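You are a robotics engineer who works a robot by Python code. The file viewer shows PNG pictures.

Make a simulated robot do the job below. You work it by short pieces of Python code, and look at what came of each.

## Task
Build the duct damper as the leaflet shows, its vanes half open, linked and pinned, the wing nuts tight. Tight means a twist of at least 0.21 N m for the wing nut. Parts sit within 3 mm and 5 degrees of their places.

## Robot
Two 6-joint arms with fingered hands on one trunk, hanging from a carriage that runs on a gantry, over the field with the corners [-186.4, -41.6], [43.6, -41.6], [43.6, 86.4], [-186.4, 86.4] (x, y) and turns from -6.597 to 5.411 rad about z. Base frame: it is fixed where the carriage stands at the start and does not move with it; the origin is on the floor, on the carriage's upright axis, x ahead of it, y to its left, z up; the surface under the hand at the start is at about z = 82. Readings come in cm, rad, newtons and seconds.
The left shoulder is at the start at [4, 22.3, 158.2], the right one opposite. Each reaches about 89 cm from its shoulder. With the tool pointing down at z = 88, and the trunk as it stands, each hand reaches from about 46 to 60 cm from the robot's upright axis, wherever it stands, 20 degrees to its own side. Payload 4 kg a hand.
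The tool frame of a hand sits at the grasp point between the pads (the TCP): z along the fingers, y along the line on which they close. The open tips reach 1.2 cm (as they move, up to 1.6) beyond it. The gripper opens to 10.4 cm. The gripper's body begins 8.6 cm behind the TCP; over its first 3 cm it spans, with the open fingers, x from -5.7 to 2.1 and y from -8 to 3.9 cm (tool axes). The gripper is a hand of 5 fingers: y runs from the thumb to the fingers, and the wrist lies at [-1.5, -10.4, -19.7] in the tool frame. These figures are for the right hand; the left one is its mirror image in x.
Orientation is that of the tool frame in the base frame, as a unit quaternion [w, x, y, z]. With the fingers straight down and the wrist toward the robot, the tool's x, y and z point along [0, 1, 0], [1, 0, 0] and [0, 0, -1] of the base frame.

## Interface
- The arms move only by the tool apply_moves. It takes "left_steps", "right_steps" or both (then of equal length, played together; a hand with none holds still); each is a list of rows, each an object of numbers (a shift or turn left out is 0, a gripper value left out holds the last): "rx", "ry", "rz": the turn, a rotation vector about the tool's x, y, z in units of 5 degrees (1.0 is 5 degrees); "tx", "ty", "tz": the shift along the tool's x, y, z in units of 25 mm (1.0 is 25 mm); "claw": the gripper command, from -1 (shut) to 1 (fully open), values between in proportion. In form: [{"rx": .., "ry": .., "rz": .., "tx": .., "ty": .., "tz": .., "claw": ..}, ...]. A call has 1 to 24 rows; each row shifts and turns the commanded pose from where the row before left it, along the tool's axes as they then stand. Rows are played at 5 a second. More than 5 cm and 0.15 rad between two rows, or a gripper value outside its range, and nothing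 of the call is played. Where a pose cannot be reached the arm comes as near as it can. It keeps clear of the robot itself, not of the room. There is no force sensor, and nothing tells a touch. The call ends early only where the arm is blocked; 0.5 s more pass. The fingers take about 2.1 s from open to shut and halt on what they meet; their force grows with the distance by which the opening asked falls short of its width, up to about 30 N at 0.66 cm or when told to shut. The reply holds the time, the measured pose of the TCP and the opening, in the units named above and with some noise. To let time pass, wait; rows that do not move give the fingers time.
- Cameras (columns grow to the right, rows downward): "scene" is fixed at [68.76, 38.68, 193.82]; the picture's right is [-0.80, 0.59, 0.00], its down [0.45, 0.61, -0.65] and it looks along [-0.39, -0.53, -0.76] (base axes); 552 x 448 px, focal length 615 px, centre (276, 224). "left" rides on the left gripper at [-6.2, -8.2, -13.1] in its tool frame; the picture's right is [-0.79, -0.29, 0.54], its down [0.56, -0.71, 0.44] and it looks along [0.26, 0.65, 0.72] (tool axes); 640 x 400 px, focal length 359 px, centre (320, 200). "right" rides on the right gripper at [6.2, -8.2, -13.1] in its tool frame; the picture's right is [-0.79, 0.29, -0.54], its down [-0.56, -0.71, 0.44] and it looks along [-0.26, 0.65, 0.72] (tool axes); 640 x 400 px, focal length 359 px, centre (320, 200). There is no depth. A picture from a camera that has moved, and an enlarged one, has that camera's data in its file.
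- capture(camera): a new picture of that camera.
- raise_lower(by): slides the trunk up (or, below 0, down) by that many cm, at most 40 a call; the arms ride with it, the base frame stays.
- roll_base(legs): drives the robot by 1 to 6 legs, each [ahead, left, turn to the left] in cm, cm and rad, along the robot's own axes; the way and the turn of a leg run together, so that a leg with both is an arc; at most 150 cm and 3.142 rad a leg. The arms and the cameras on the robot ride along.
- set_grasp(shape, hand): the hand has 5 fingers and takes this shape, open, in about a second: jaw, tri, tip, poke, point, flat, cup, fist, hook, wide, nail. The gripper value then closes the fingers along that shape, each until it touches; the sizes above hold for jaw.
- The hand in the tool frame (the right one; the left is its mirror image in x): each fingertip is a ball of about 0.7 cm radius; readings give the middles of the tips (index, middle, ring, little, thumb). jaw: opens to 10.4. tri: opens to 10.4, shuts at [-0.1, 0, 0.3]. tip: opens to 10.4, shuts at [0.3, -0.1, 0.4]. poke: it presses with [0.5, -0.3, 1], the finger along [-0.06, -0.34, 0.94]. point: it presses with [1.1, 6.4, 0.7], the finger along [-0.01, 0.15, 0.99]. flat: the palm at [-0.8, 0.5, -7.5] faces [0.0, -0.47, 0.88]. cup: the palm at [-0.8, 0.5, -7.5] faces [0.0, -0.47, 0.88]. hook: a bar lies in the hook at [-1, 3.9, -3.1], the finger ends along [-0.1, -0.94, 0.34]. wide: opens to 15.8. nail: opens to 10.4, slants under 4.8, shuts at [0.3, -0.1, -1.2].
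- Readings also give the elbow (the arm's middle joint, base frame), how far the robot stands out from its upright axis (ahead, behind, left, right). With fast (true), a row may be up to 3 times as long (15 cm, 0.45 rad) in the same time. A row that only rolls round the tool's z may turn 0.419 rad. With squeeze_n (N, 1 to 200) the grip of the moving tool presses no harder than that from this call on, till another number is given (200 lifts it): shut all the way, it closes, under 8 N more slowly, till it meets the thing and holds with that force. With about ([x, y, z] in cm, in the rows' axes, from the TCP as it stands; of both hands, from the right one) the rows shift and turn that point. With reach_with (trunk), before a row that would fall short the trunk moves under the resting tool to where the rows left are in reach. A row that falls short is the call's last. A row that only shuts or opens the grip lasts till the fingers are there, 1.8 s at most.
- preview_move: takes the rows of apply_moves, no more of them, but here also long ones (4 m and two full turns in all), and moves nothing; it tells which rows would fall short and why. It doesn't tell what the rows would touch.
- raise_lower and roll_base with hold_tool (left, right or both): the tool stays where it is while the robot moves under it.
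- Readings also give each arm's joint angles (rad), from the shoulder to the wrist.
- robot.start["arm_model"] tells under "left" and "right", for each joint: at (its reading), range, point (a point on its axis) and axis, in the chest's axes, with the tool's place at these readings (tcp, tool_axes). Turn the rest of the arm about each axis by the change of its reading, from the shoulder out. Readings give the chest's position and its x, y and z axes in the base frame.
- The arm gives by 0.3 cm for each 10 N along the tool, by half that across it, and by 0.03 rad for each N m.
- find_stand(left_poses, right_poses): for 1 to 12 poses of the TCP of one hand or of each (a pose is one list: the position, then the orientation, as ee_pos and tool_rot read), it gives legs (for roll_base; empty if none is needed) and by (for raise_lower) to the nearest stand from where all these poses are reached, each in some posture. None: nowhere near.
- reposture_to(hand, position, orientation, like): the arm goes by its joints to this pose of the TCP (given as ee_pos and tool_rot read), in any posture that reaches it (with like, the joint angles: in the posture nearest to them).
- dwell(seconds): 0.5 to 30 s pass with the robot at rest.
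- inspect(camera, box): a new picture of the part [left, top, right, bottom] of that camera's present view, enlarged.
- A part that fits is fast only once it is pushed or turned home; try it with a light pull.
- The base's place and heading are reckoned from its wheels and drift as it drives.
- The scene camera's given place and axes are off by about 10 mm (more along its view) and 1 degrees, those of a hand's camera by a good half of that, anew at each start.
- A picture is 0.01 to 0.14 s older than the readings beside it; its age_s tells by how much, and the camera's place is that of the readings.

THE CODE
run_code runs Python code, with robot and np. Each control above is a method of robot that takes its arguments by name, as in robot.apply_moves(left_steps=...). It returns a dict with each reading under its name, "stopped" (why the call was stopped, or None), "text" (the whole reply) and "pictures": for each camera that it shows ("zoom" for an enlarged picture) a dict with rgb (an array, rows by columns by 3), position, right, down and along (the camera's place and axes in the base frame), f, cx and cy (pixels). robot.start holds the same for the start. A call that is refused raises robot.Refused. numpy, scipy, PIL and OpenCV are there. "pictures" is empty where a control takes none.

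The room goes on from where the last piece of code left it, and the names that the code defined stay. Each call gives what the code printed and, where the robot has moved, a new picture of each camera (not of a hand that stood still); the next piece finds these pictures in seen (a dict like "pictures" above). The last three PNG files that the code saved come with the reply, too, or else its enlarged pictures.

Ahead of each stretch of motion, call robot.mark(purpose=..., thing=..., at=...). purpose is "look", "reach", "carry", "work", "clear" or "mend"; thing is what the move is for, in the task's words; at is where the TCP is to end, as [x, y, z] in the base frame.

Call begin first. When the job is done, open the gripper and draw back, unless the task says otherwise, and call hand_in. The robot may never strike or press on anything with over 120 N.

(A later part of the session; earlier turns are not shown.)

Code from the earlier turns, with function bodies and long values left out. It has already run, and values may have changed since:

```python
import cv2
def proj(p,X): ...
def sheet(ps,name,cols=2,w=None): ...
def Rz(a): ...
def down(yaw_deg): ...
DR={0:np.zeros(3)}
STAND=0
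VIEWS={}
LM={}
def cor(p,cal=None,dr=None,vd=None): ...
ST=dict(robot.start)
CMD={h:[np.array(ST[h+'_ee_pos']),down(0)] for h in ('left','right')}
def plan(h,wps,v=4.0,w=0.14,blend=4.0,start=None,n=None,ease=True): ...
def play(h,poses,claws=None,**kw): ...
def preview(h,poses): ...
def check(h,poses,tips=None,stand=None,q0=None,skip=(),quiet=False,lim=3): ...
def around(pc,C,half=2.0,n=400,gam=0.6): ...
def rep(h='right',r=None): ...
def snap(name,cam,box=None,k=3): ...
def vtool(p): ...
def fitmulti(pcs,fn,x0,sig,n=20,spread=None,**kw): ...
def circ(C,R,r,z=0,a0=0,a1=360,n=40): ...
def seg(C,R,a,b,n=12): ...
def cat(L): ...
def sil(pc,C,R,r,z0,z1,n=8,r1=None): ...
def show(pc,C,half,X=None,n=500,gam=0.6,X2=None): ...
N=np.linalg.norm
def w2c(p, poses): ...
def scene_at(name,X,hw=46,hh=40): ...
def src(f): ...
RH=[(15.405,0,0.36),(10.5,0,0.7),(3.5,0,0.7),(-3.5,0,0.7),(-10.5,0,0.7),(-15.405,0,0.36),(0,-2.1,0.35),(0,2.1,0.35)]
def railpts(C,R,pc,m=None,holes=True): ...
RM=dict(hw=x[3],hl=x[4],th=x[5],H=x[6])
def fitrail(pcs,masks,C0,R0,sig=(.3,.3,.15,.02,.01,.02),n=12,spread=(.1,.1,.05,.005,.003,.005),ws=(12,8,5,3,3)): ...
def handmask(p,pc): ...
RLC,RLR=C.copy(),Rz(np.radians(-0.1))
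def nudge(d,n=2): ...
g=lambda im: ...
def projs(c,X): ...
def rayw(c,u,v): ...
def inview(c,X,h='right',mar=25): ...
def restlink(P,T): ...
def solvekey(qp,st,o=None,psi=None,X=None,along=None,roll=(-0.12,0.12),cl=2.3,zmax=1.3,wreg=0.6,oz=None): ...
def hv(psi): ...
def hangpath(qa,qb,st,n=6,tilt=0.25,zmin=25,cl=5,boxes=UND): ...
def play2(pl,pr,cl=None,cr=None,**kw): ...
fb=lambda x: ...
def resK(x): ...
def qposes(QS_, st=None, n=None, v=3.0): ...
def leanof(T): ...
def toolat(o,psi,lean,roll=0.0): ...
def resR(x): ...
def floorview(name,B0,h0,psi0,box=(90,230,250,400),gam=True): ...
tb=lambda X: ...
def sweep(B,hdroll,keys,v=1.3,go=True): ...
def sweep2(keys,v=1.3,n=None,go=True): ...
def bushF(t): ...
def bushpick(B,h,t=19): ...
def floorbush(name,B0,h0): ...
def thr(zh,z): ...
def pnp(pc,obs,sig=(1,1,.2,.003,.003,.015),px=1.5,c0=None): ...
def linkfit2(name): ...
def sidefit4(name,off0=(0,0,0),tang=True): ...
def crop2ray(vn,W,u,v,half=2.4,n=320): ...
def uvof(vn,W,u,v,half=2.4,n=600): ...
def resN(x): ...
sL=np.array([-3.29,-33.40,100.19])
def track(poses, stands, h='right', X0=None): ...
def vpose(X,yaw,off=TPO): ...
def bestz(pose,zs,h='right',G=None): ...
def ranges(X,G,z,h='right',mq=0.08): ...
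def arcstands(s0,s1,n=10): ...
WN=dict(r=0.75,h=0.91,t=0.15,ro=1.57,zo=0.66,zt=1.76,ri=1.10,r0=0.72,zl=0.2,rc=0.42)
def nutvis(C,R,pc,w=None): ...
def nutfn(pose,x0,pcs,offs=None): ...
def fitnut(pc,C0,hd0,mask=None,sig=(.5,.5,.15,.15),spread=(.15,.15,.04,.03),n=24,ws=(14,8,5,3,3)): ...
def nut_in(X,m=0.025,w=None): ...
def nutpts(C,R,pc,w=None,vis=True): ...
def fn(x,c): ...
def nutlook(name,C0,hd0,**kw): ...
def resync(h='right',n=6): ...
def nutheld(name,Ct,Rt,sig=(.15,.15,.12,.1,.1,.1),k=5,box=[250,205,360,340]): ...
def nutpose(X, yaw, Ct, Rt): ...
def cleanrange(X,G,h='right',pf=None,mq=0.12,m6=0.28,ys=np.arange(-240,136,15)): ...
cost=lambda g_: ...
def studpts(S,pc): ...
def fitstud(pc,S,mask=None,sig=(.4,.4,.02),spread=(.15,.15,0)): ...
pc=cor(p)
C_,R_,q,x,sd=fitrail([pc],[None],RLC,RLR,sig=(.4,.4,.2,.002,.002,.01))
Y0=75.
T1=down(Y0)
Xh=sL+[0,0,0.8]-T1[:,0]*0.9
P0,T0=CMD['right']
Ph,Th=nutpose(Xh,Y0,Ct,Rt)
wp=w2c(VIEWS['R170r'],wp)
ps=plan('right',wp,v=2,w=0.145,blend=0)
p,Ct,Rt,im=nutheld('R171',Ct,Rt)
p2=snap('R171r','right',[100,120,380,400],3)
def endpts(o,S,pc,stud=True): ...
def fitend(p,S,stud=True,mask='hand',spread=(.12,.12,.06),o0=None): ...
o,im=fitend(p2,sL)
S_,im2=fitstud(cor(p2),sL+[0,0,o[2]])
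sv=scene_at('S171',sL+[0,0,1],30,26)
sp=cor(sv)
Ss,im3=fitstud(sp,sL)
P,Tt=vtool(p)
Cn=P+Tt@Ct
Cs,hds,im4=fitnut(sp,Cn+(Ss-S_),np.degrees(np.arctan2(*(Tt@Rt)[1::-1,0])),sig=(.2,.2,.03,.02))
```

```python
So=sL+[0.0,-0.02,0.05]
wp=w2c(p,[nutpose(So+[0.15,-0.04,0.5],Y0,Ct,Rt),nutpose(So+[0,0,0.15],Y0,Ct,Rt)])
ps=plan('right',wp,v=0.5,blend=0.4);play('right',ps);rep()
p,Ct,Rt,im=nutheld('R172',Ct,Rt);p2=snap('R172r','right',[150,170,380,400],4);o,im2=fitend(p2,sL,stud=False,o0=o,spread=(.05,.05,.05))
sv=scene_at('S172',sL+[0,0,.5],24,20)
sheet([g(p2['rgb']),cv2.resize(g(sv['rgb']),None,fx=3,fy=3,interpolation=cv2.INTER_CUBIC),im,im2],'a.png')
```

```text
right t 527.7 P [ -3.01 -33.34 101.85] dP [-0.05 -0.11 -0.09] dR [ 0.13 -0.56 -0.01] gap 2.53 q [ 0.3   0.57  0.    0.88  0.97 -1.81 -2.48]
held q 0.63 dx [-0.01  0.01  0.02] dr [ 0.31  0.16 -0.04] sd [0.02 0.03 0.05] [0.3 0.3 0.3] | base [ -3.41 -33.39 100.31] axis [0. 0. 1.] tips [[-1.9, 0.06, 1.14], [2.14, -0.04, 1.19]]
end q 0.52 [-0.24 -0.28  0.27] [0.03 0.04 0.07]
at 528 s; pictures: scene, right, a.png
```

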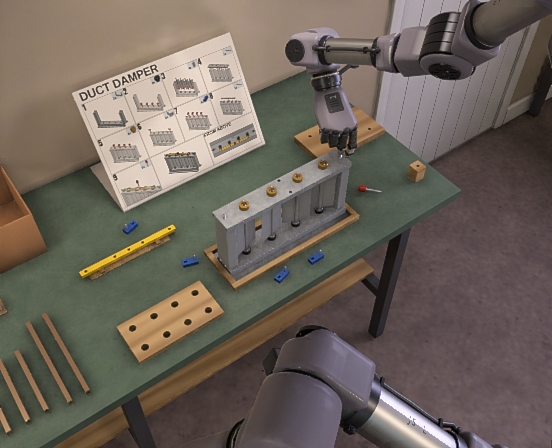

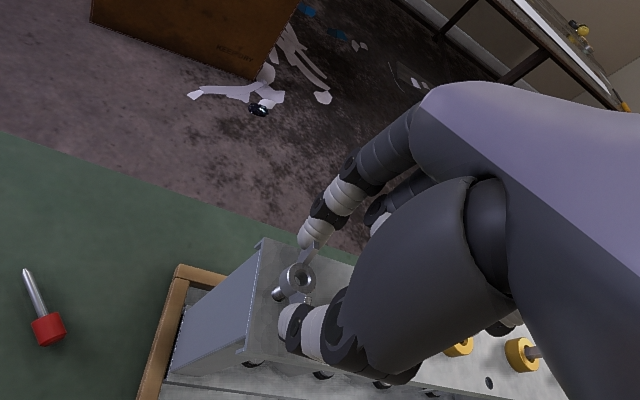

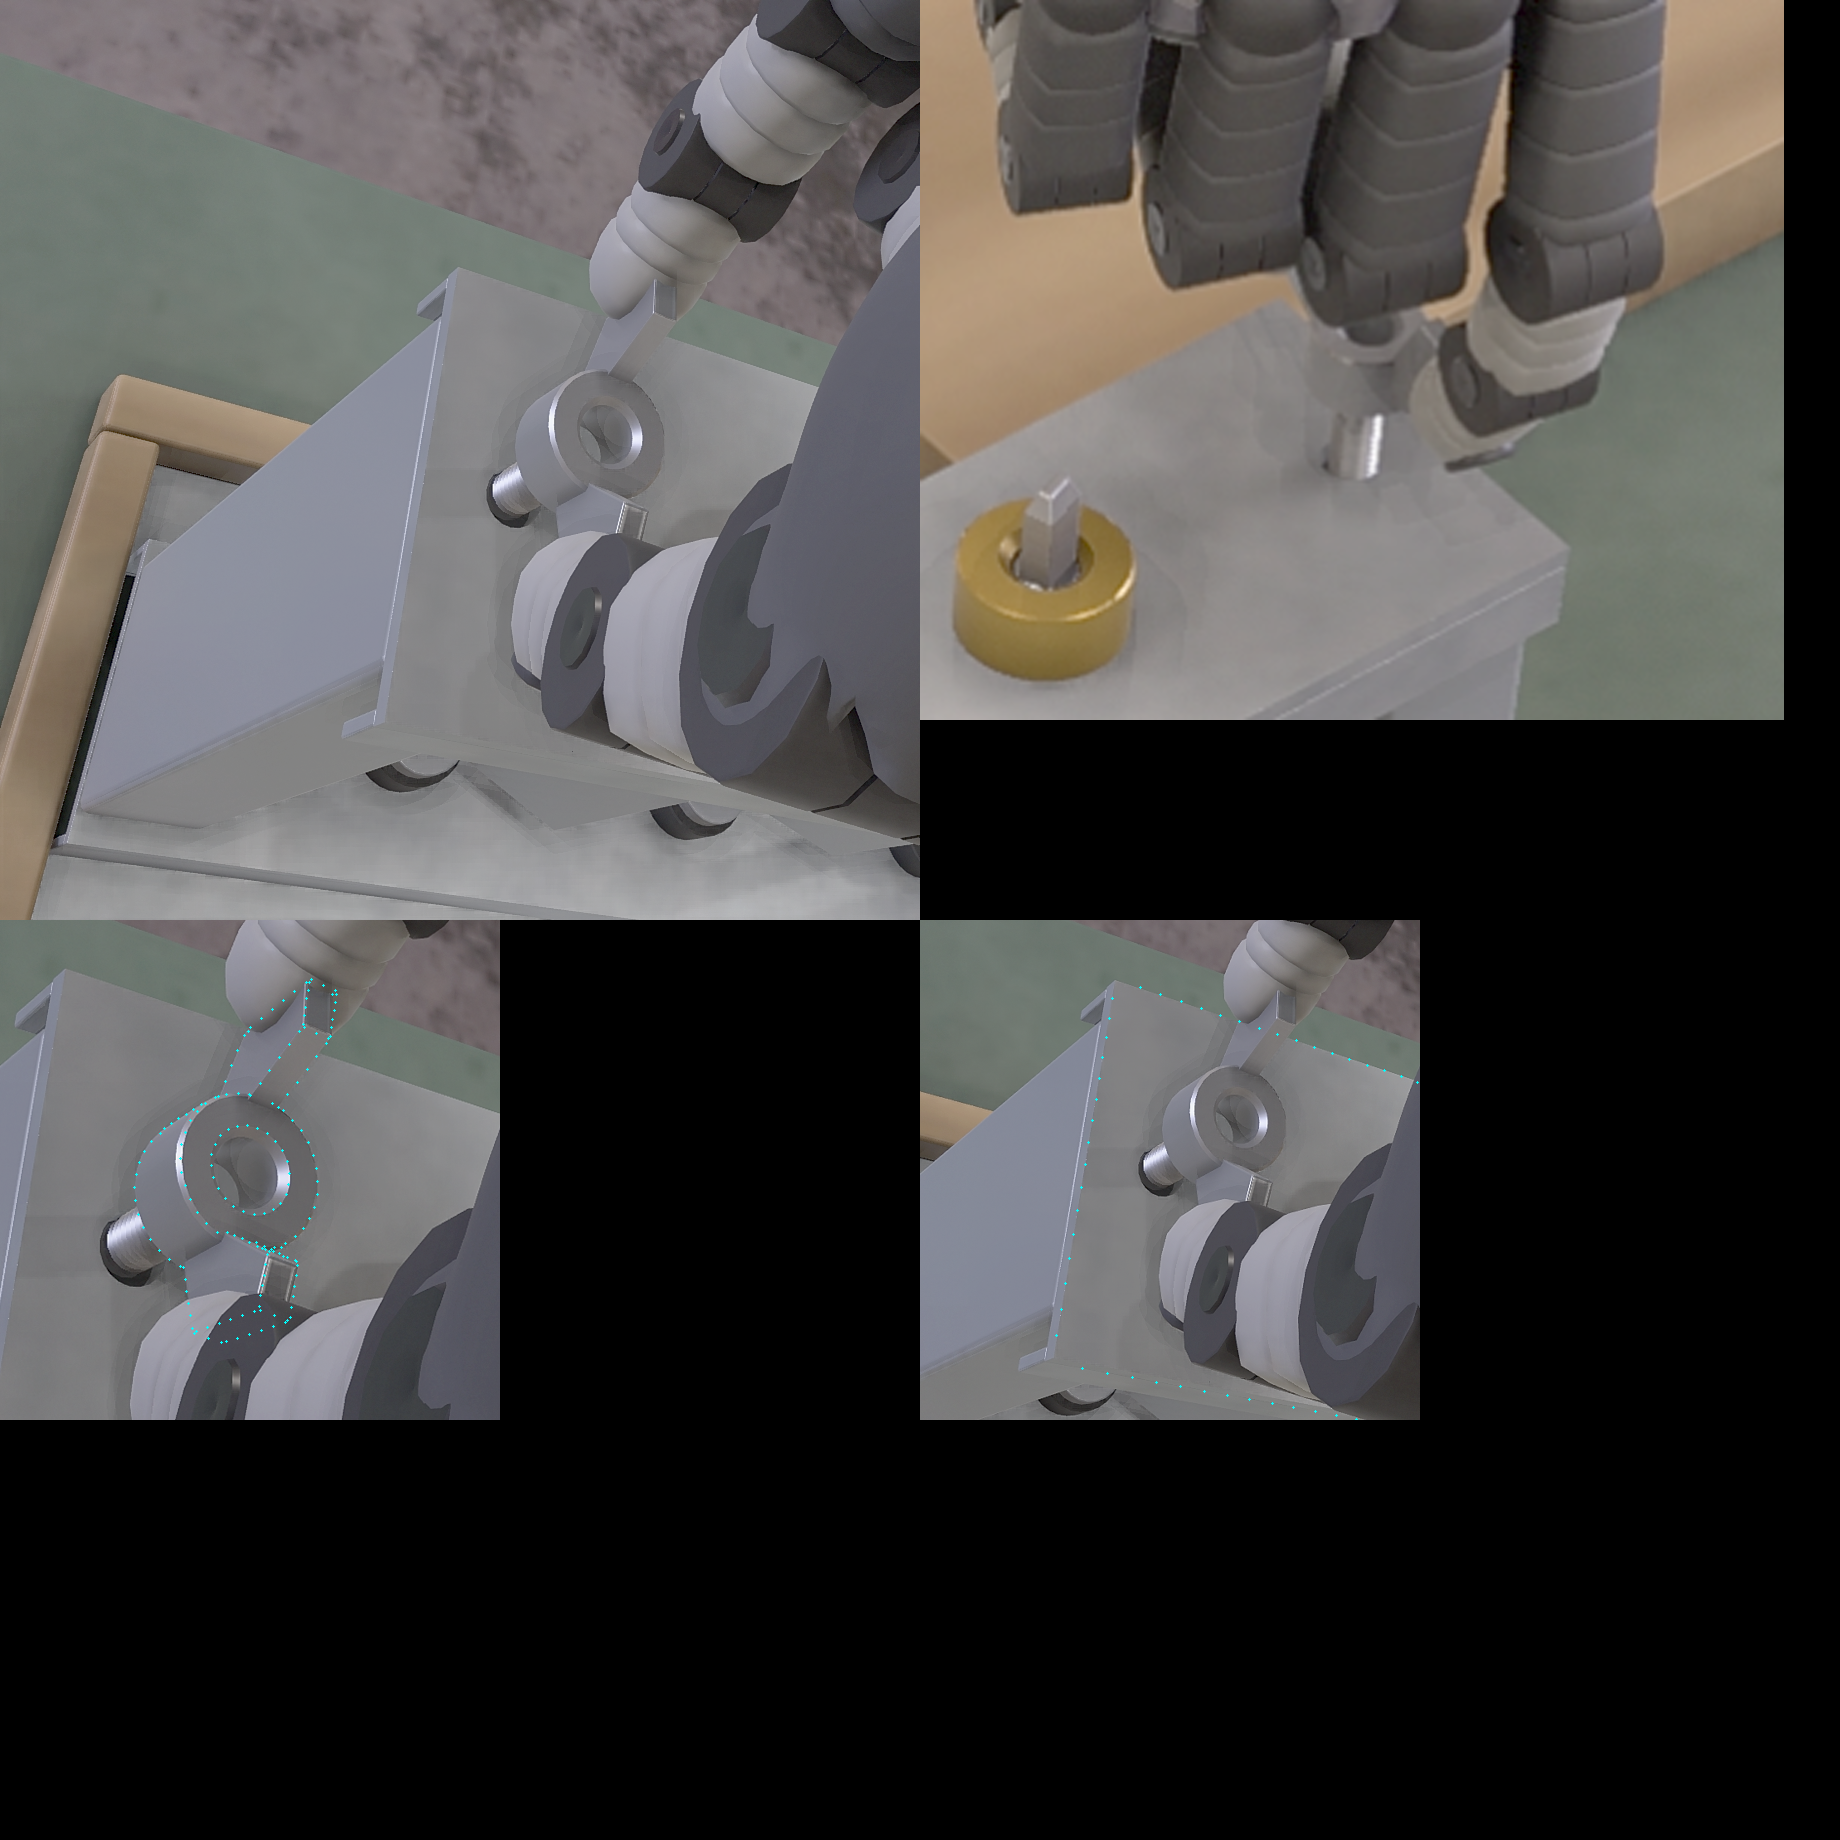

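```python
cF=RLC+[-RM['hl'],RM['hw'],0];cB=RLC+[-RM['hl'],-RM['hw'],0]
ims=[]
for n in ('R170r','R171r','R172r'):
    pc=cor(VIEWS[n])
    for X in (cF,cB,sL-[0,0,1.25]): 
        im=show(pc,X,0.7,np.array([X]),330);ims.append(im)
sheet(ims,'a.png',3)
```

```text
at 528 s; pictures: a.png
```

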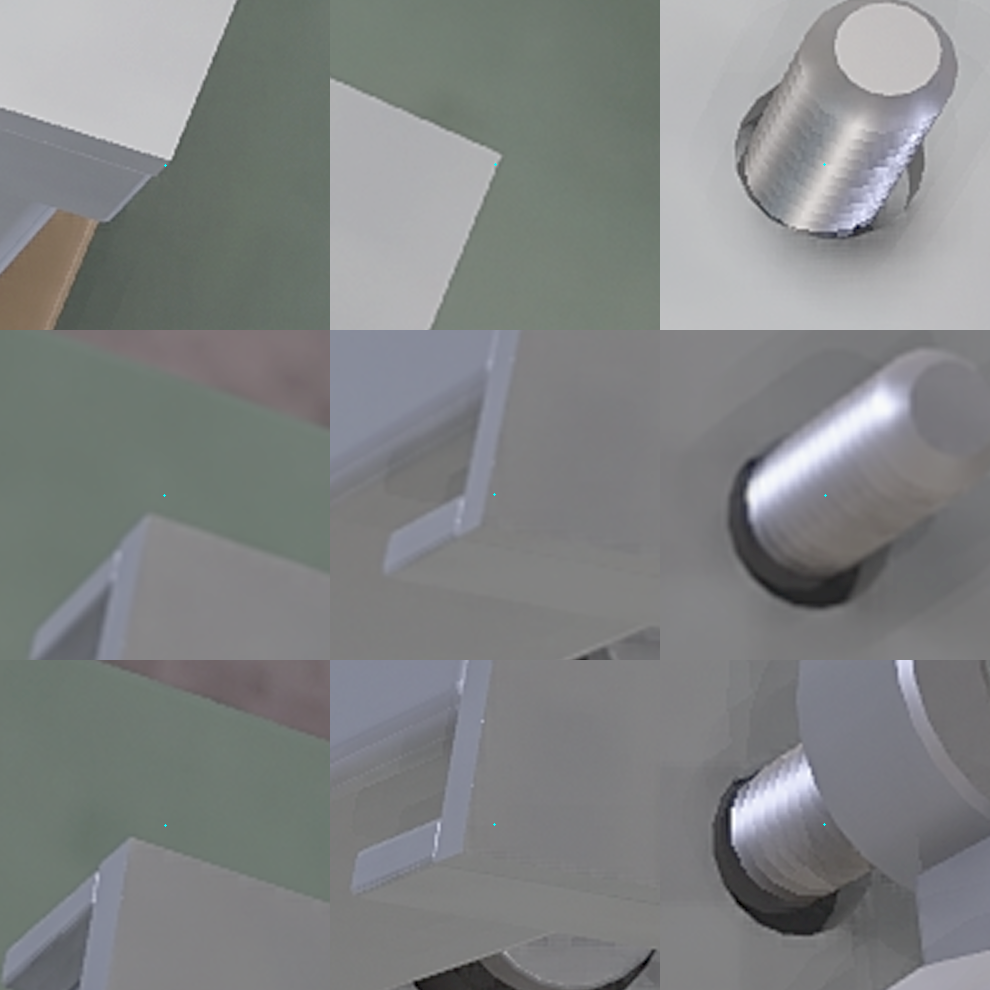

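```python
def cornfit(n,pts,half=0.7,nn=330,sz=.15):
    obs=[]
    for X,u,v in pts:
        c,uv=uvof(n,X,u,v,half,nn);obs.append((X,*uv))
    return pnp(c,obs,sig=(1,1,sz,.002,.002,.01),px=1.0,c0=sL)[0][:3]
o0=cornfit('R170r',[(cF,171,160),(cB,172,155)])
o1=cornfit('R171r',[(cF,150,185),(cB,150,195)])
o2=cornfit('R172r',[(cF,132,178),(cB,132,193)])
for n,o_ in (('R170r',o0),('R171r',o1)):
    S_,_=fitstud(cor(VIEWS[n]),sL+[0,0,o_[2]],sig=(.4,.4,.002));print(n,'stud rel rail',S_-sL-o_)
P,Tt=vtool(VIEWS['R172']);print('nut-stud',P+Tt@Ct-(sL+o2),vtool(VIEWS['R172r'])[0]-P)
```

```text
off [-0.   -0.    0.08] rot [-0.01  0.    0.04] at [ -3.29 -33.4  100.19] res [0.0, -0.1, -0.0, 0.1]
off [-0.05 -0.13  0.03] rot [0.   0.   0.08] at [ -3.29 -33.4  100.19] res [0.0, 0.1, -0.0, -0.1]
off [-0.15 -0.14  0.06] rot [0.  0.  0.1] at [ -3.29 -33.4  100.19] res [0.0, 0.1, -0.0, -0.1]
stud q 0.80 [ 0.01  0.03 -0.  ] [0.01 0.01 0.  ]
R170r stud rel rail [ 0.02  0.03 -0.  ]
stud q 0.72 [ 0.   -0.01 -0.  ] [0.01 0.01 0.  ]
R171r stud rel rail [ 0.06  0.12 -0.  ]
nut-stud [0.03 0.15 0.07] [0. 0. 0.]
at 528 s; pictures: none, as the robot has not moved
```

```python
sLt=sL+[0.02,0.07,0.08]
Ct0,Rt0=Ct.copy(),Rt.copy()
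nudge([0,-0.04,-0.3],2);rep();print(ST['right_fingertips'])
p,Ct,Rt,im=nutheld('R173',Ct,Rt);p2=snap('R173r','right',[200,200,350,390],4)
sv=scene_at('S173',sL+[0,0,.5],16,14)
sheet([g(p2['rgb']),im,cv2.resize(g(sv['rgb']),None,fx=2.6,fy=2.6,interpolation=cv2.INTER_CUBIC)],'a.png',3)
```

```text
right t 528.4 P [ -2.9  -33.25 101.53] dP [ 0.06  0.01 -0.12] dR [-0.28 -0.27 -0.05] gap 2.53 q [ 0.3   0.56  0.    0.87  0.96 -1.8  -2.49]
[[0.65, 1.77, 0.44], [-0.99, -0.25, -5.89], [-2.7, -0.43, -6.63], [-4.31, -0.77, -7.0], [0.01, -2.22, 0.31]]
held q 0.62 dx [0. 0. 0.] dr [-0.06  0.08  0.05] sd [0.02 0.03 0.05] [0.3 0.3 0.3] | base [ -3.31 -33.31  99.99] axis [0.01 0.01 1.  ] tips [[-1.9, 0.06, 1.14], [2.14, -0.03, 1.19]]
at 528 s; pictures: scene, a.png
```

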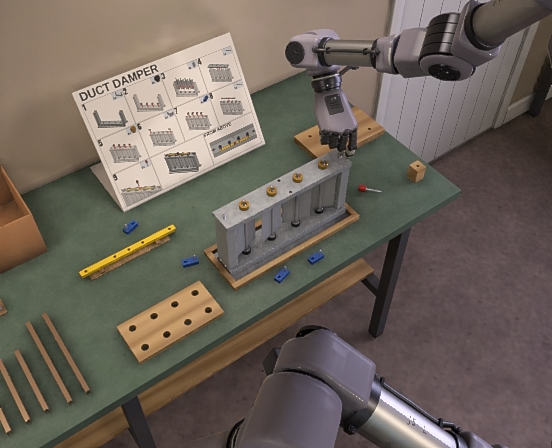

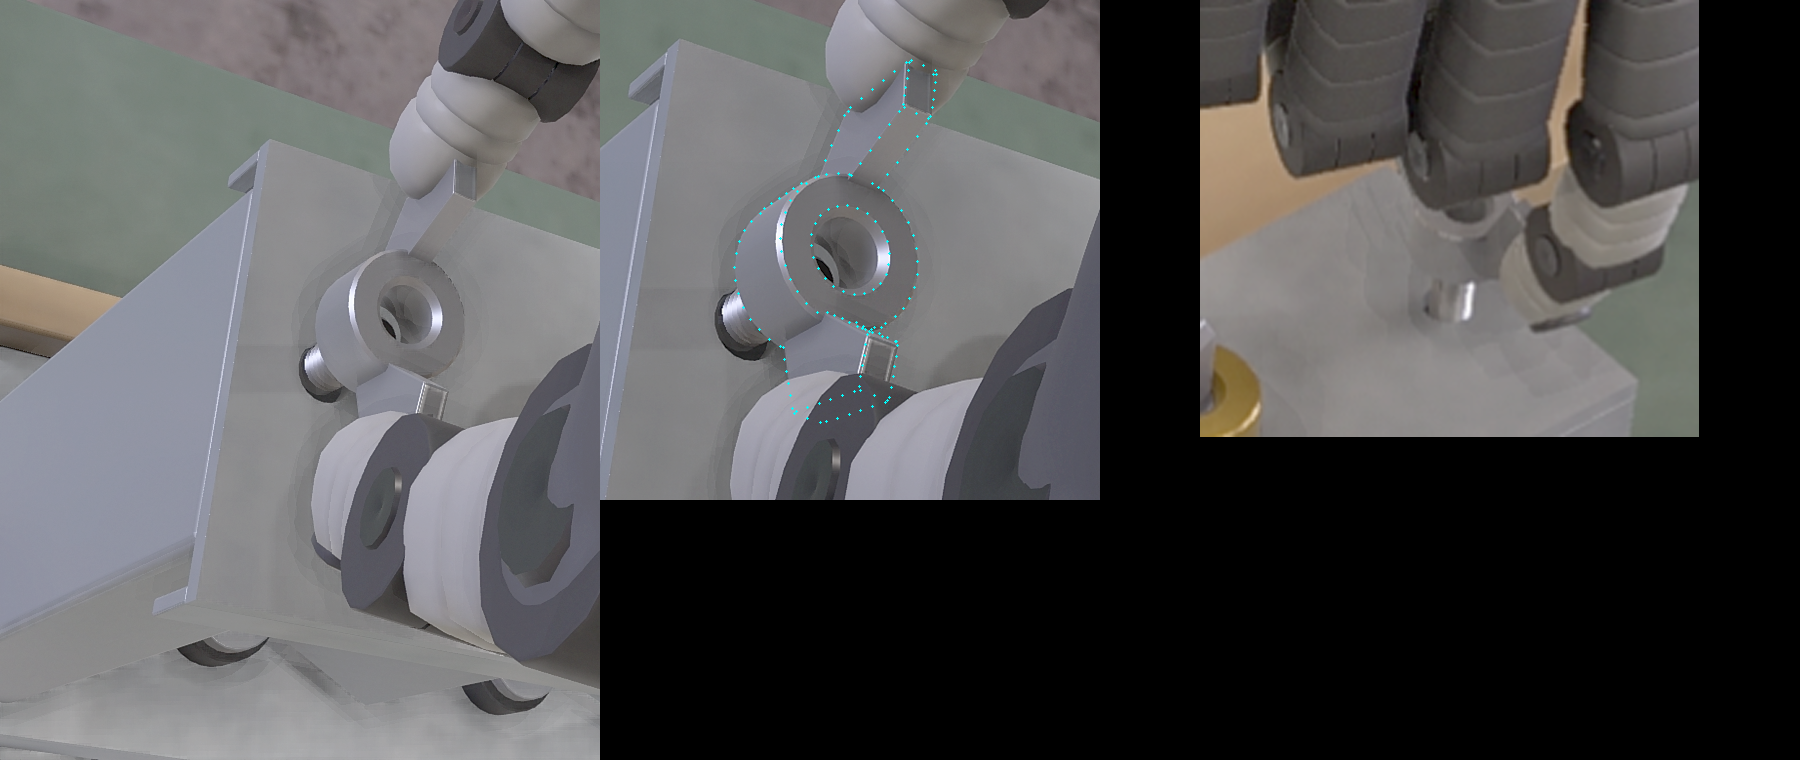

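```python
nudge([0,0,-0.25],2);rep();print(ST['right_fingertips'])
p,Ct,Rt,im=nutheld('R174',Ct,Rt);p2=snap('R174r','right',[200,200,350,390],4)
sv=scene_at('S174',sL+[0,0,.5],16,14)
sheet([g(p2['rgb']),im,cv2.resize(g(sv['rgb']),None,fx=2.6,fy=2.6,interpolation=cv2.INTER_CUBIC)],'a.png',3)
```

```text
right t 529.2 P [ -3.01 -33.32 101.27] dP [-0.05 -0.06 -0.13] dR [-0.27 -0.23 -0.03] gap 2.53 q [ 0.31  0.56  0.    0.85  0.95 -1.79 -2.5 ]
[[0.65, 1.77, 0.44], [-0.99, -0.25, -5.89], [-2.7, -0.43, -6.63], [-4.31, -0.77, -7.0], [0.01, -2.22, 0.31]]
held q 0.61 dx [-0.01 -0.01 -0.02] dr [ 0.05 -0.47 -0.61] sd [0.02 0.03 0.04] [0.4 0.3 0.3] | base [ -3.41 -33.4   99.75] axis [-0.    0.01  1.  ] tips [[-1.91, 0.07, 1.12], [2.13, -0.06, 1.16]]
at 529 s; pictures: scene, a.png
```

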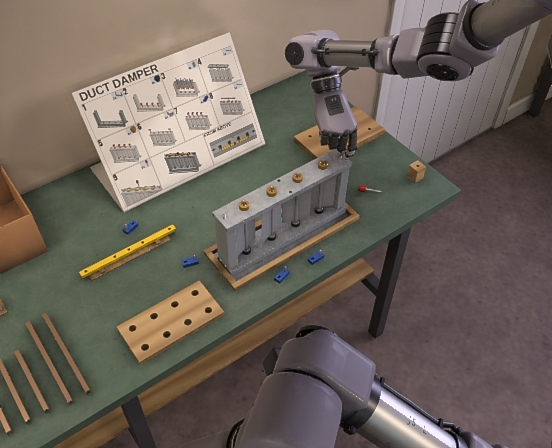

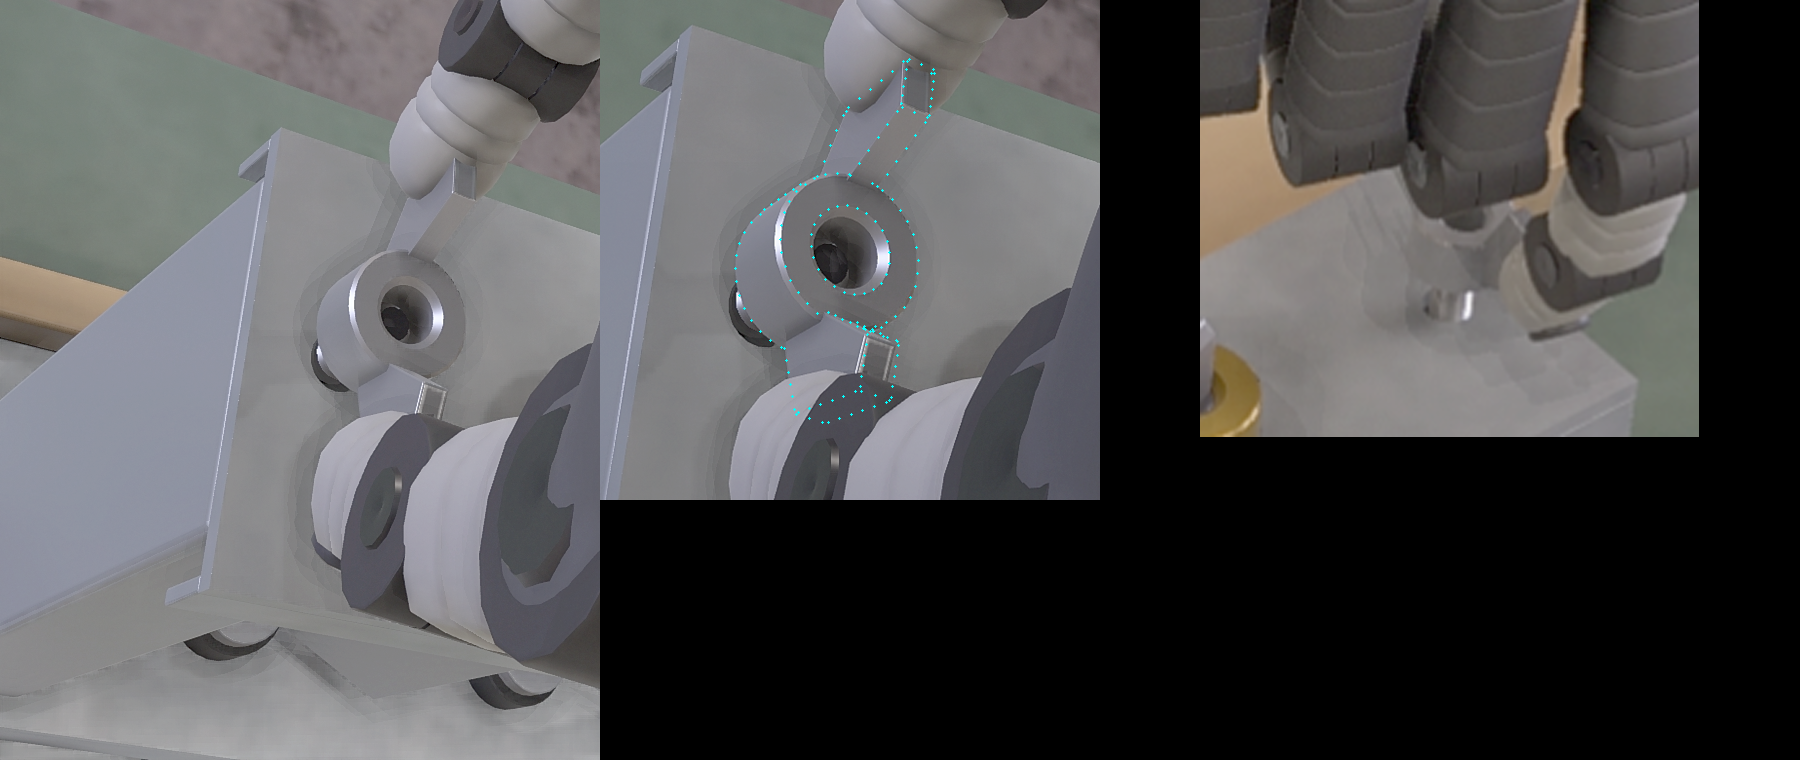

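```python
nudge([0,0,-0.28],2);rep();print(ST['right_fingertips'])
p,Ct,Rt,im=nutheld('R175',Ct,Rt);p2=snap('R175r','right',[200,200,350,390],4)
sv=scene_at('S175',sL+[0,0,.5],16,14)
sheet([g(p2['rgb']),im,cv2.resize(g(sv['rgb']),None,fx=2.6,fy=2.6,interpolation=cv2.INTER_CUBIC)],'a.png',3)
```

```text
right t 530.0 P [ -2.92 -33.34 101.15] dP [ 0.04 -0.07  0.04] dR [-0.26 -0.25 -0.05] gap 2.53 q [ 0.32  0.56  0.    0.83  0.94 -1.78 -2.51]
[[0.65, 1.77, 0.44], [-0.99, -0.25, -5.89], [-2.7, -0.43, -6.63], [-4.31, -0.77, -7.0], [0.01, -2.22, 0.31]]
held q 0.61 dx [0.   0.01 0.02] dr [0.18 0.42 0.13] sd [0.02 0.03 0.05] [0.4 0.3 0.3] | base [ -3.32 -33.4   99.61] axis [0.01 0.01 1.  ] tips [[-1.9, 0.06, 1.14], [2.14, -0.06, 1.18]]
at 530 s; pictures: scene, a.png
```

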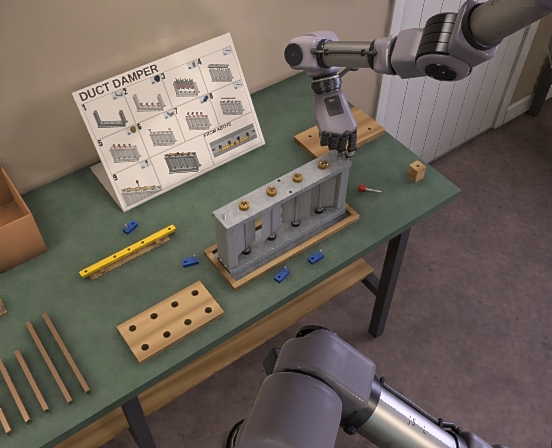

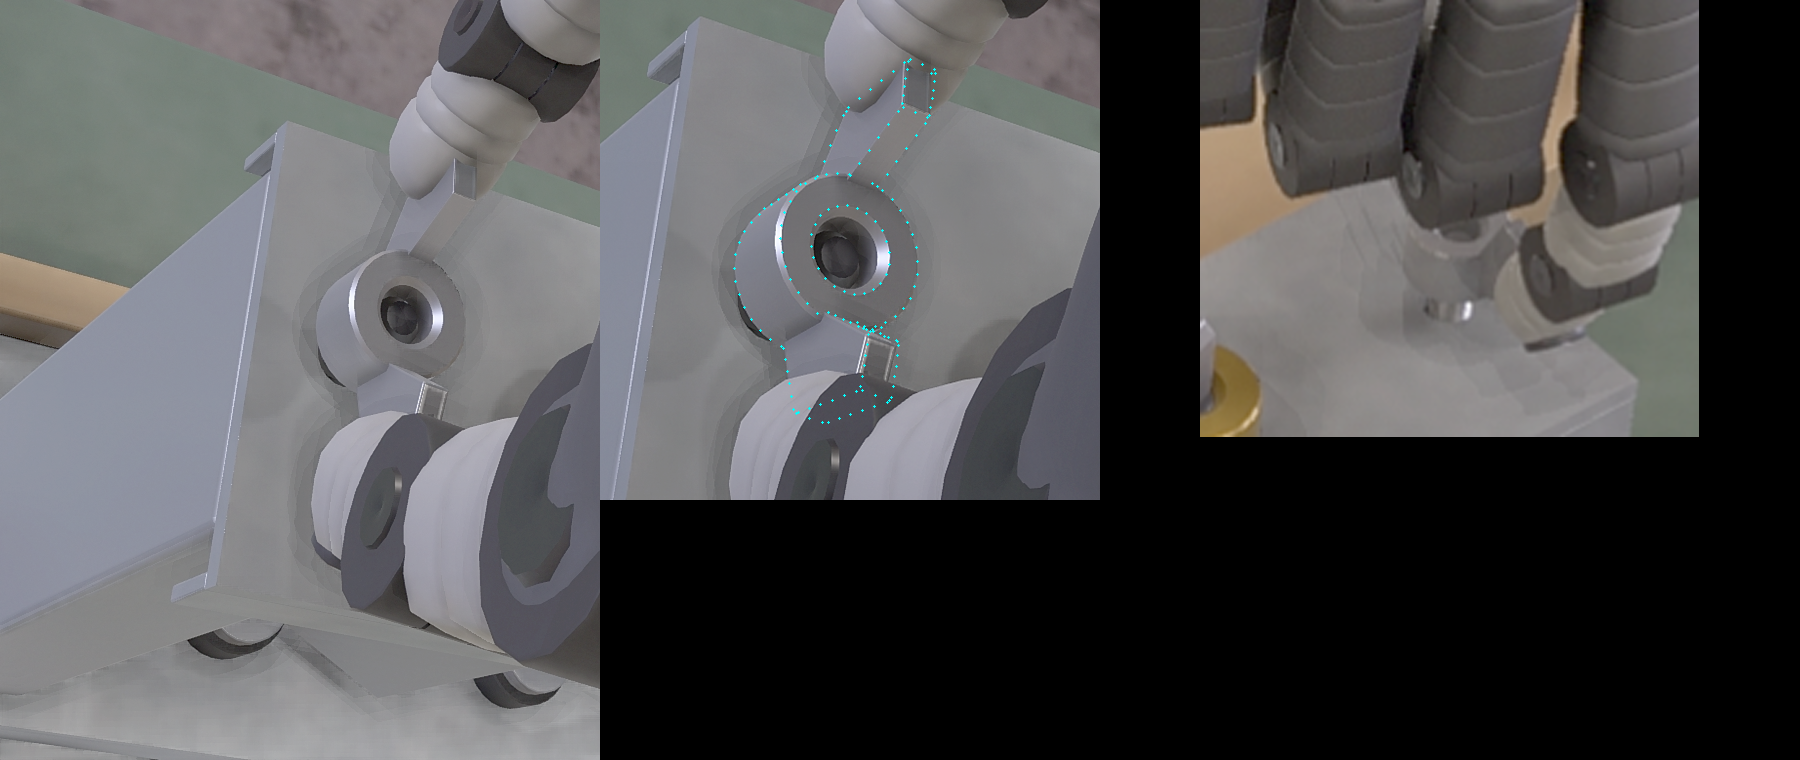

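```python
def trackpt(n0,X,uv0,n1,half=0.5,nn=200,hs=0.9):
    # finds in view n1 the image patch that lies at pixel uv0 (native to n0)
    c0=cor(VIEWS[n0]);c1=cor(VIEWS[n1]);X0=c0['position']+rayw(c0,*uv0)*N(X-c0['position'])
    a,oa,sa=around(c0,X0,half,nn);m=int(nn*hs/half);b_,ob,sb=around(c1,X0,hs,m)
    f=lambda im:cv2.GaussianBlur(im.astype(np.float32),(0,0),2)-cv2.GaussianBlur(im.astype(np.float32),(0,0),14)
    r_=cv2.matchTemplate(f(b_),f(a),cv2.TM_CCOEFF_NORMED);_,mx,_,(u,v)=cv2.minMaxLoc(r_)
    return np.array([ob[0]+(u+nn/2)/sb,ob[1]+(v+nn/2)/sb]),mx
uF=uvof('R172r',cF,132,178,0.7,330)[1];uB=uvof('R172r',cB,132,193,0.7,330)[1]
for n in ('R172r','R173r','R174r','R175r'):
    (a,m1),(b_,m2)=trackpt('R172r',cF,uF,n),trackpt('R172r',cB,uB,n);pc=cor(VIEWS[n])
    o=pnp(pc,[(cF,*a),(cB,*b_)],sig=(1,1,1,.001,.001,.01),px=1.0,c0=sL)[0][:3]
    P,Tt=vtool(VIEWS[n]);print(n,round(m1,2),round(m2,2),'nut base in map',P+Tt@Ct-o,'cmd z',VIEWS[n]['cmd'][0][2])
```

```text
off [-0.16 -0.14  0.06] rot [-0.   0.   0.1] at [ -3.29 -33.4  100.19] res [0.0, 0.0, -0.0, -0.0]
R172r 0.99 0.86 nut base in map [ -3.24 -33.25 100.25] cmd z 101.94240876290918
off [-0.03 -0.06 -0.  ] rot [-0.    0.    0.02] at [ -3.29 -33.4  100.19] res [0.0, 0.0, -0.0, -0.0]
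R173r 0.97 0.79 nut base in map [ -3.27 -33.26  99.99] cmd z 101.64240876290918
off [-0.12 -0.07 -0.  ] rot [-0.    0.    0.05] at [ -3.29 -33.4  100.19] res [0.0, 0.0, -0.0, -0.0]
R174r 0.95 0.67 nut base in map [ -3.3  -33.32  99.73] cmd z 101.39240876290918
off [-0.05 -0.09  0.11] rot [ 0.    0.   -0.02] at [ -3.29 -33.4  100.19] res [-0.0, 0.0, 0.0, -0.0]
R175r 0.94 0.65 nut base in map [ -3.27 -33.31  99.5 ] cmd z 101.11240876290918
at 530 s; pictures: none, as the robot has not moved
```

```python
def nutheight(name):
    p2=snap(name,'right',[200,200,350,390],4)
    (a,m1),(b_,m2)=trackpt('R172r',cF,uF,name),trackpt('R172r',cB,uB,name);pc=cor(p2)
    o=pnp(pc,[(cF,*a),(cB,*b_)],sig=(1,1,1,.001,.001,.01),px=1.0,c0=sL)[0][:3]
    P,Tt=vtool(p2);print(name,round(m1,2),round(m2,2),'nut base in map',P+Tt@Ct-o,'cmd z',p2['cmd'][0][2]);return p2
nudge([0,0,-0.25],2);rep();print(ST['right_fingertips'])
p,Ct,Rt,im=nutheld('R176',Ct,Rt);p2=nutheight('R176r')
sv=scene_at('S176',sL+[0,0,.5],16,14)
sheet([g(p2['rgb']),im,cv2.resize(g(sv['rgb']),None,fx=2.6,fy=2.6,interpolation=cv2.INTER_CUBIC)],'a.png',3)
```

```text
right t 531.3 P [ -2.89 -33.32 100.82] dP [ 0.07 -0.05 -0.04] dR [-0.24 -0.32  0.06] gap 2.49 q [ 0.33  0.55  0.    0.8   0.93 -1.77 -2.53]
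[[0.71, 1.89, 0.39], [-0.99, -0.25, -5.89], [-2.7, -0.43, -6.63], [-4.31, -0.77, -7.0], [-0.03, -2.11, 0.37]]
held q 0.64 dx [-0.01  0.02 -0.02] dr [0.11 0.92 0.58] sd [0.02 0.03 0.04] [0.3 0.3 0.3] | base [ -3.27 -33.36  99.3 ] axis [0.02 0.01 1.  ] tips [[-2.0, -0.02, 1.18], [2.06, -0.01, 1.1]]
off [-0.03 -0.07  0.08] rot [-0.    0.    0.07] at [ -3.29 -33.4  100.19] res [0.0, 0.0, -0.0, -0.0]
R176r 0.93 0.52 nut base in map [ -3.24 -33.28  99.22] cmd z 100.86240876290918
at 531 s; pictures: scene, right, a.png
```

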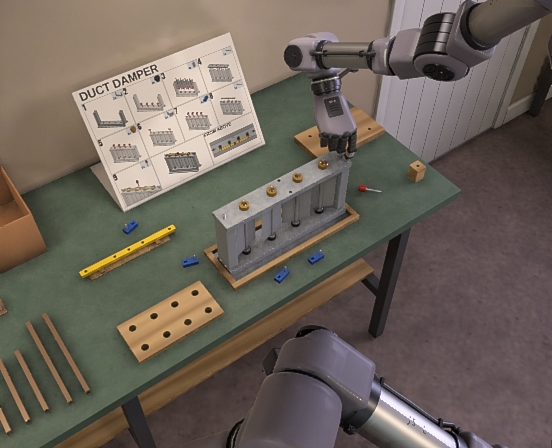

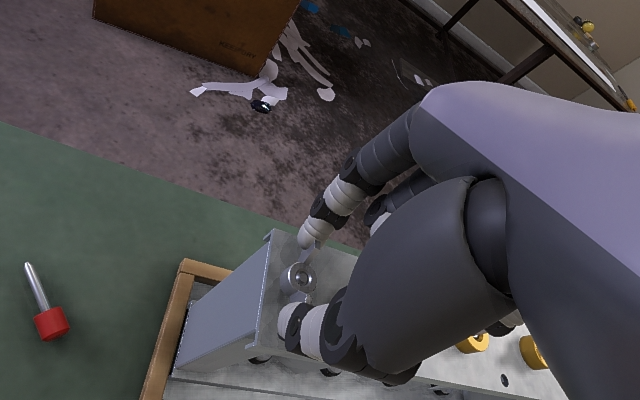

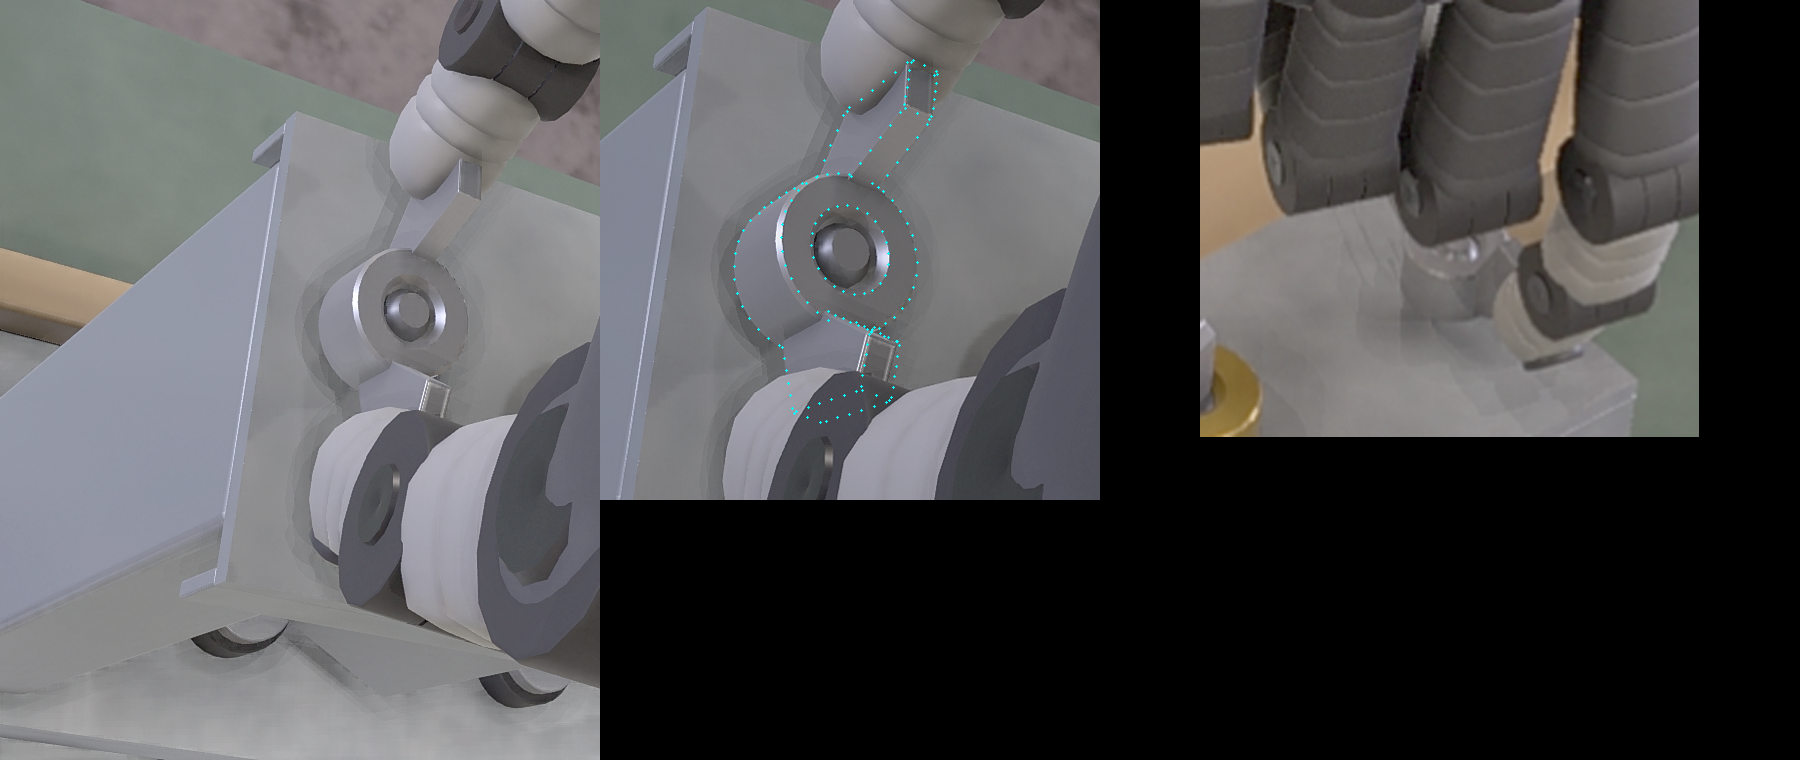

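```python
def turnposes(deg,dz=0.0,pt=None,w=0.146,start=None):
    P0,T0=start or CMD['right'];A=P0+T0@pt;k=max(2,int(abs(deg)/6))
    wp=[]
    for s_ in np.linspace(0,1,k+1)[1:]:
        Rr=Rz(np.radians(deg)*s_);wp.append((A+Rr@(P0-A)+[0,0,dz*s_],Rr@T0))
    return plan('right',wp,v=3,w=w,blend=0,start=(P0,T0))
robot.mark(purpose='work',thing='wing nut',at=[-3.3,-33.4,100.7])
AX=Ct+Rt[:,2]*1.0
ps=turnposes(-150,-0.12,AX);check('right',ps,ST['right_fingertips']);print(preview('right',ps)[:30])
play('right',ps);rep();print(ST['right_fingertips'])
p,Ct,Rt,im=nutheld('R177',Ct,Rt);p2=snap('R177r','right',[150,150,400,400],3)
sv=scene_at('S177',sL+[0,0,.5],16,14)
sheet([g(p2['rgb']),im,cv2.resize(g(sv['rgb']),None,fx=2.6,fy=2.6,interpolation=cv2.INTER_CUBIC)],'a.png',3)
```

```text
rows 20 ikerr 0.01 maxdq 0.29 qend [-0.45  0.51  0.    1.56 -0.04 -0.58  0.89] min|q6| 0.45 margin 0.25(j6) [(0.7, 'toprail', 'tip4', 15), (0.8, 'studL', 'tip0', 13), (1.0, 'postL', 'tip4', 16), (1.0, 'shaft4', 'f0', 10), (1.2, 'bush4', 'tip0', 8)]
every row is in reach
right fi
right t 535.6 P [ -3.64 -33.57 100.59] dP [-0.04 -0.16 -0.16] dR [ 0.04 -0.27 -0.17] gap 2.64 q [-0.44  0.51  0.    1.55 -0.04 -0.57  0.89]
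[[0.71, 1.89, 0.39], [-0.99, -0.25, -5.89], [-2.7, -0.43, -6.63], [-4.31, -0.77, -7.0], [-0.03, -2.11, 0.37]]
held q 0.65 dx [ 0.04  0.02 -0.04] dr [ 0.48 -0.93 -2.34] sd [0.01 0.02 0.04] [0.3 0.3 0.3] | base [ -3.29 -33.45  99.11] axis [-0.01 -0.02  1.  ] tips [[-1.96, 0.11, 1.16], [2.1, -0.04, 1.04]]
at 536 s; pictures: scene, right
```

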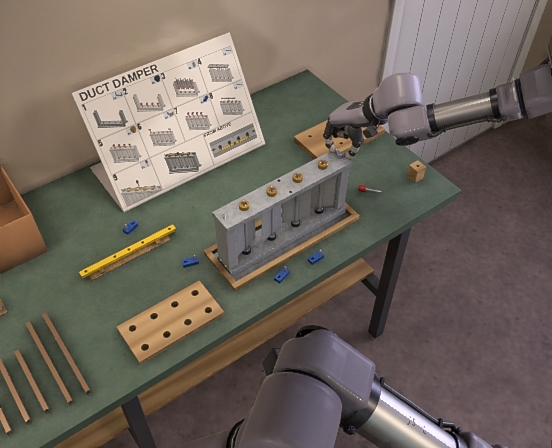

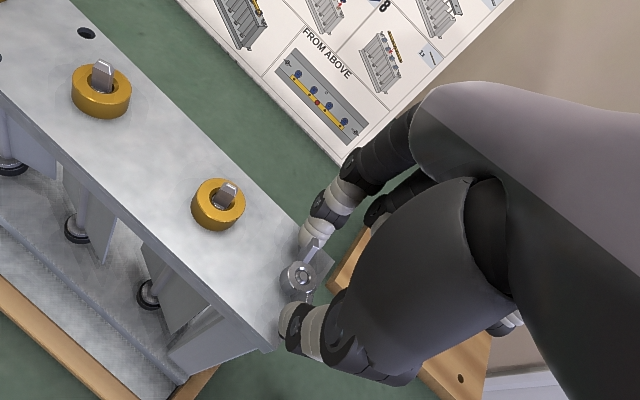

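```python
pl=snap('R177l','right',[250,30,385,165],6)
sheet([g(p2['rgb']),im,g(pl['rgb']),cv2.resize(g(sv['rgb']),None,fx=2.6,fy=2.6,interpolation=cv2.INTER_CUBIC)],'b.png',2,w=1400)
```

```text
at 536 s; pictures: b.png
```

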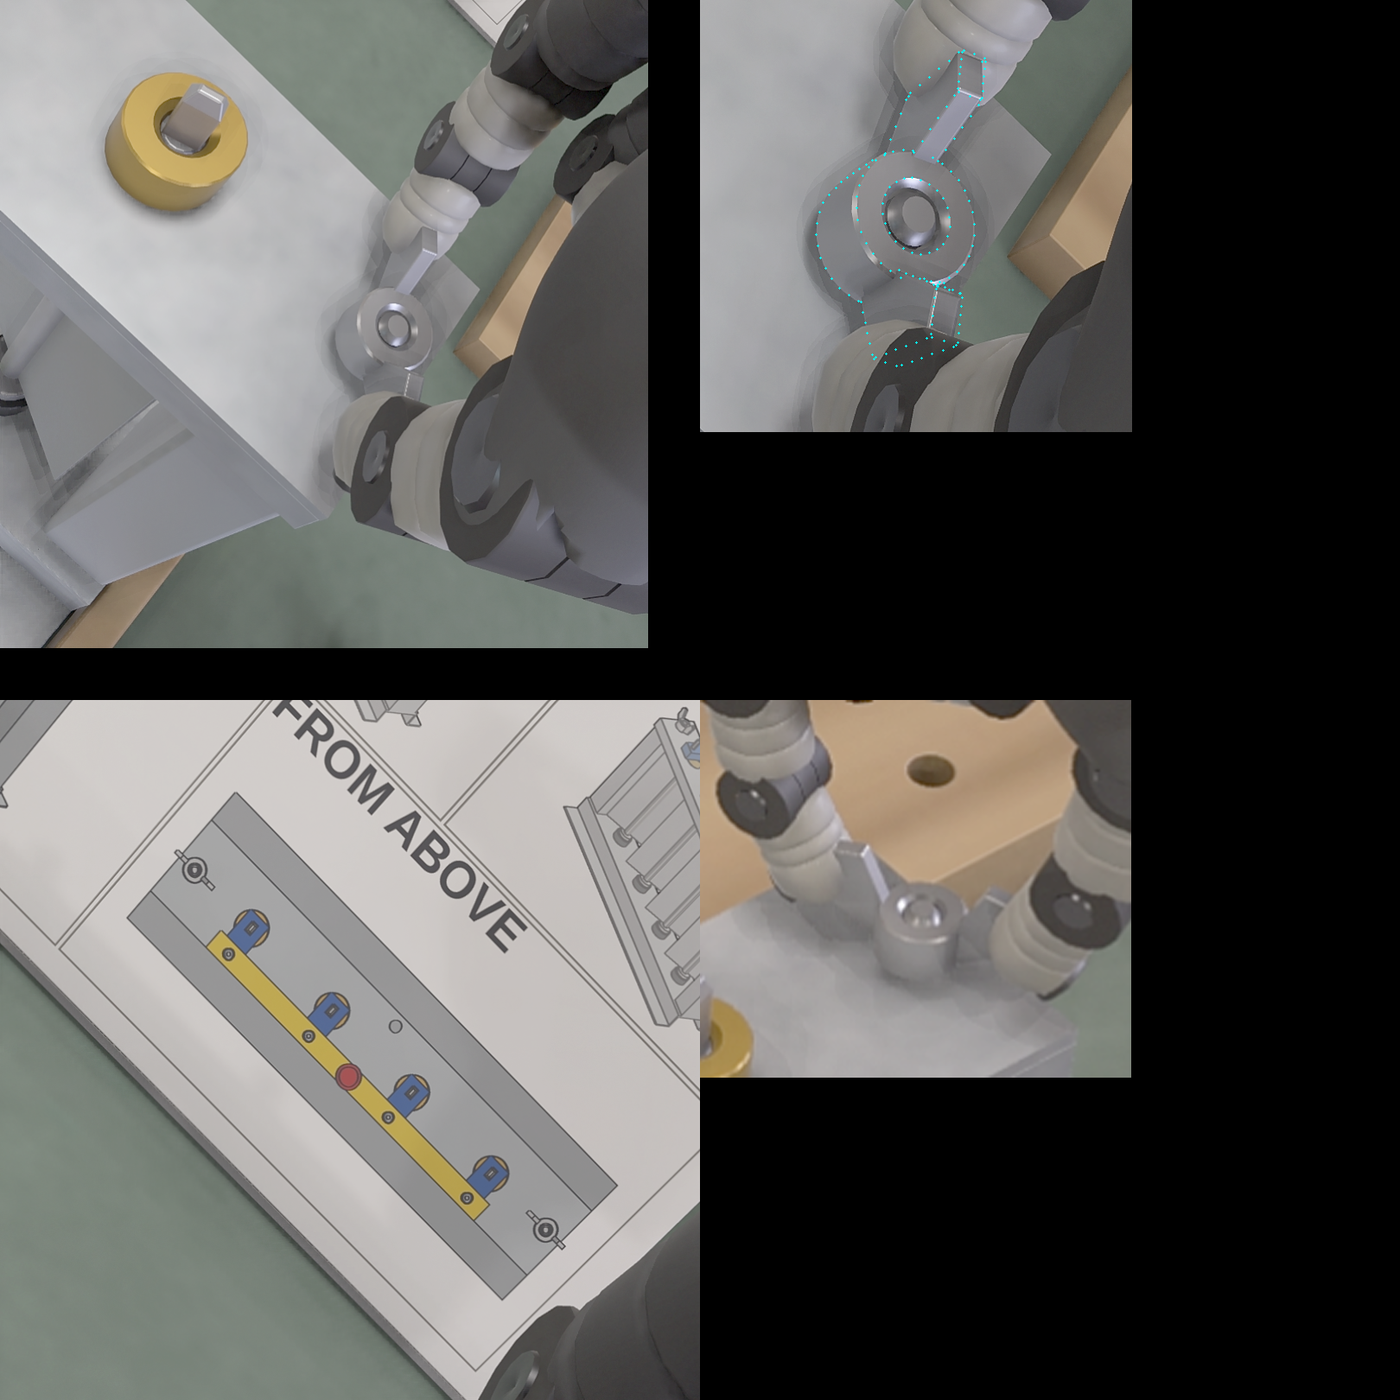

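```python
def studout(name,C=None,R=None,Ct_=None,Rt_=None,h0=0.05):
    p=VIEWS[name];pc=cor(p)
    if C is None: P,Tt=vtool(p);C=P+Tt@Ct_;R=Tt@Rt_
    top=C+R[:,2]*WN['h']
    def fn(x,c):
        c0=top+np.r_[x[:2],0];return cat([circ(c0,R,WN['rc'],0,0,350,36),circ(c0,R,WN['r']-.05,0,20,160,14),circ(c0,R,WN['r']-.05,0,200,340,14),circ(c0+np.r_[x[3:5],0],R,0.205,x[2],0,350,36)])
    x,q,sd=fitmulti([pc],fn,[0,0,h0,0,0],[.05,.05,.3,.003,.003],n=24,spread=[.01,.01,.08,0,0],gmin=0.006,ws=(5,3,2.5));print(name,'q %.2f'%q,'stud over hub %.3f'%x[2],x[:2],sd[2].round(3))
    return x[2],show(pc,top,1.0,fn(x,pc)[0],450)
sheet([studout('R176',Ct_=Ct,Rt_=Rt)[1],studout('R177',Ct_=Ct,Rt_=Rt)[1]],'a.png')
```

```text
R176 q 0.76 stud over hub -0.021 [ 0.03 -0.05] 0.012
R177 q 0.85 stud over hub 0.040 [-0. -0.] 0.011
at 536 s; pictures: a.png
```

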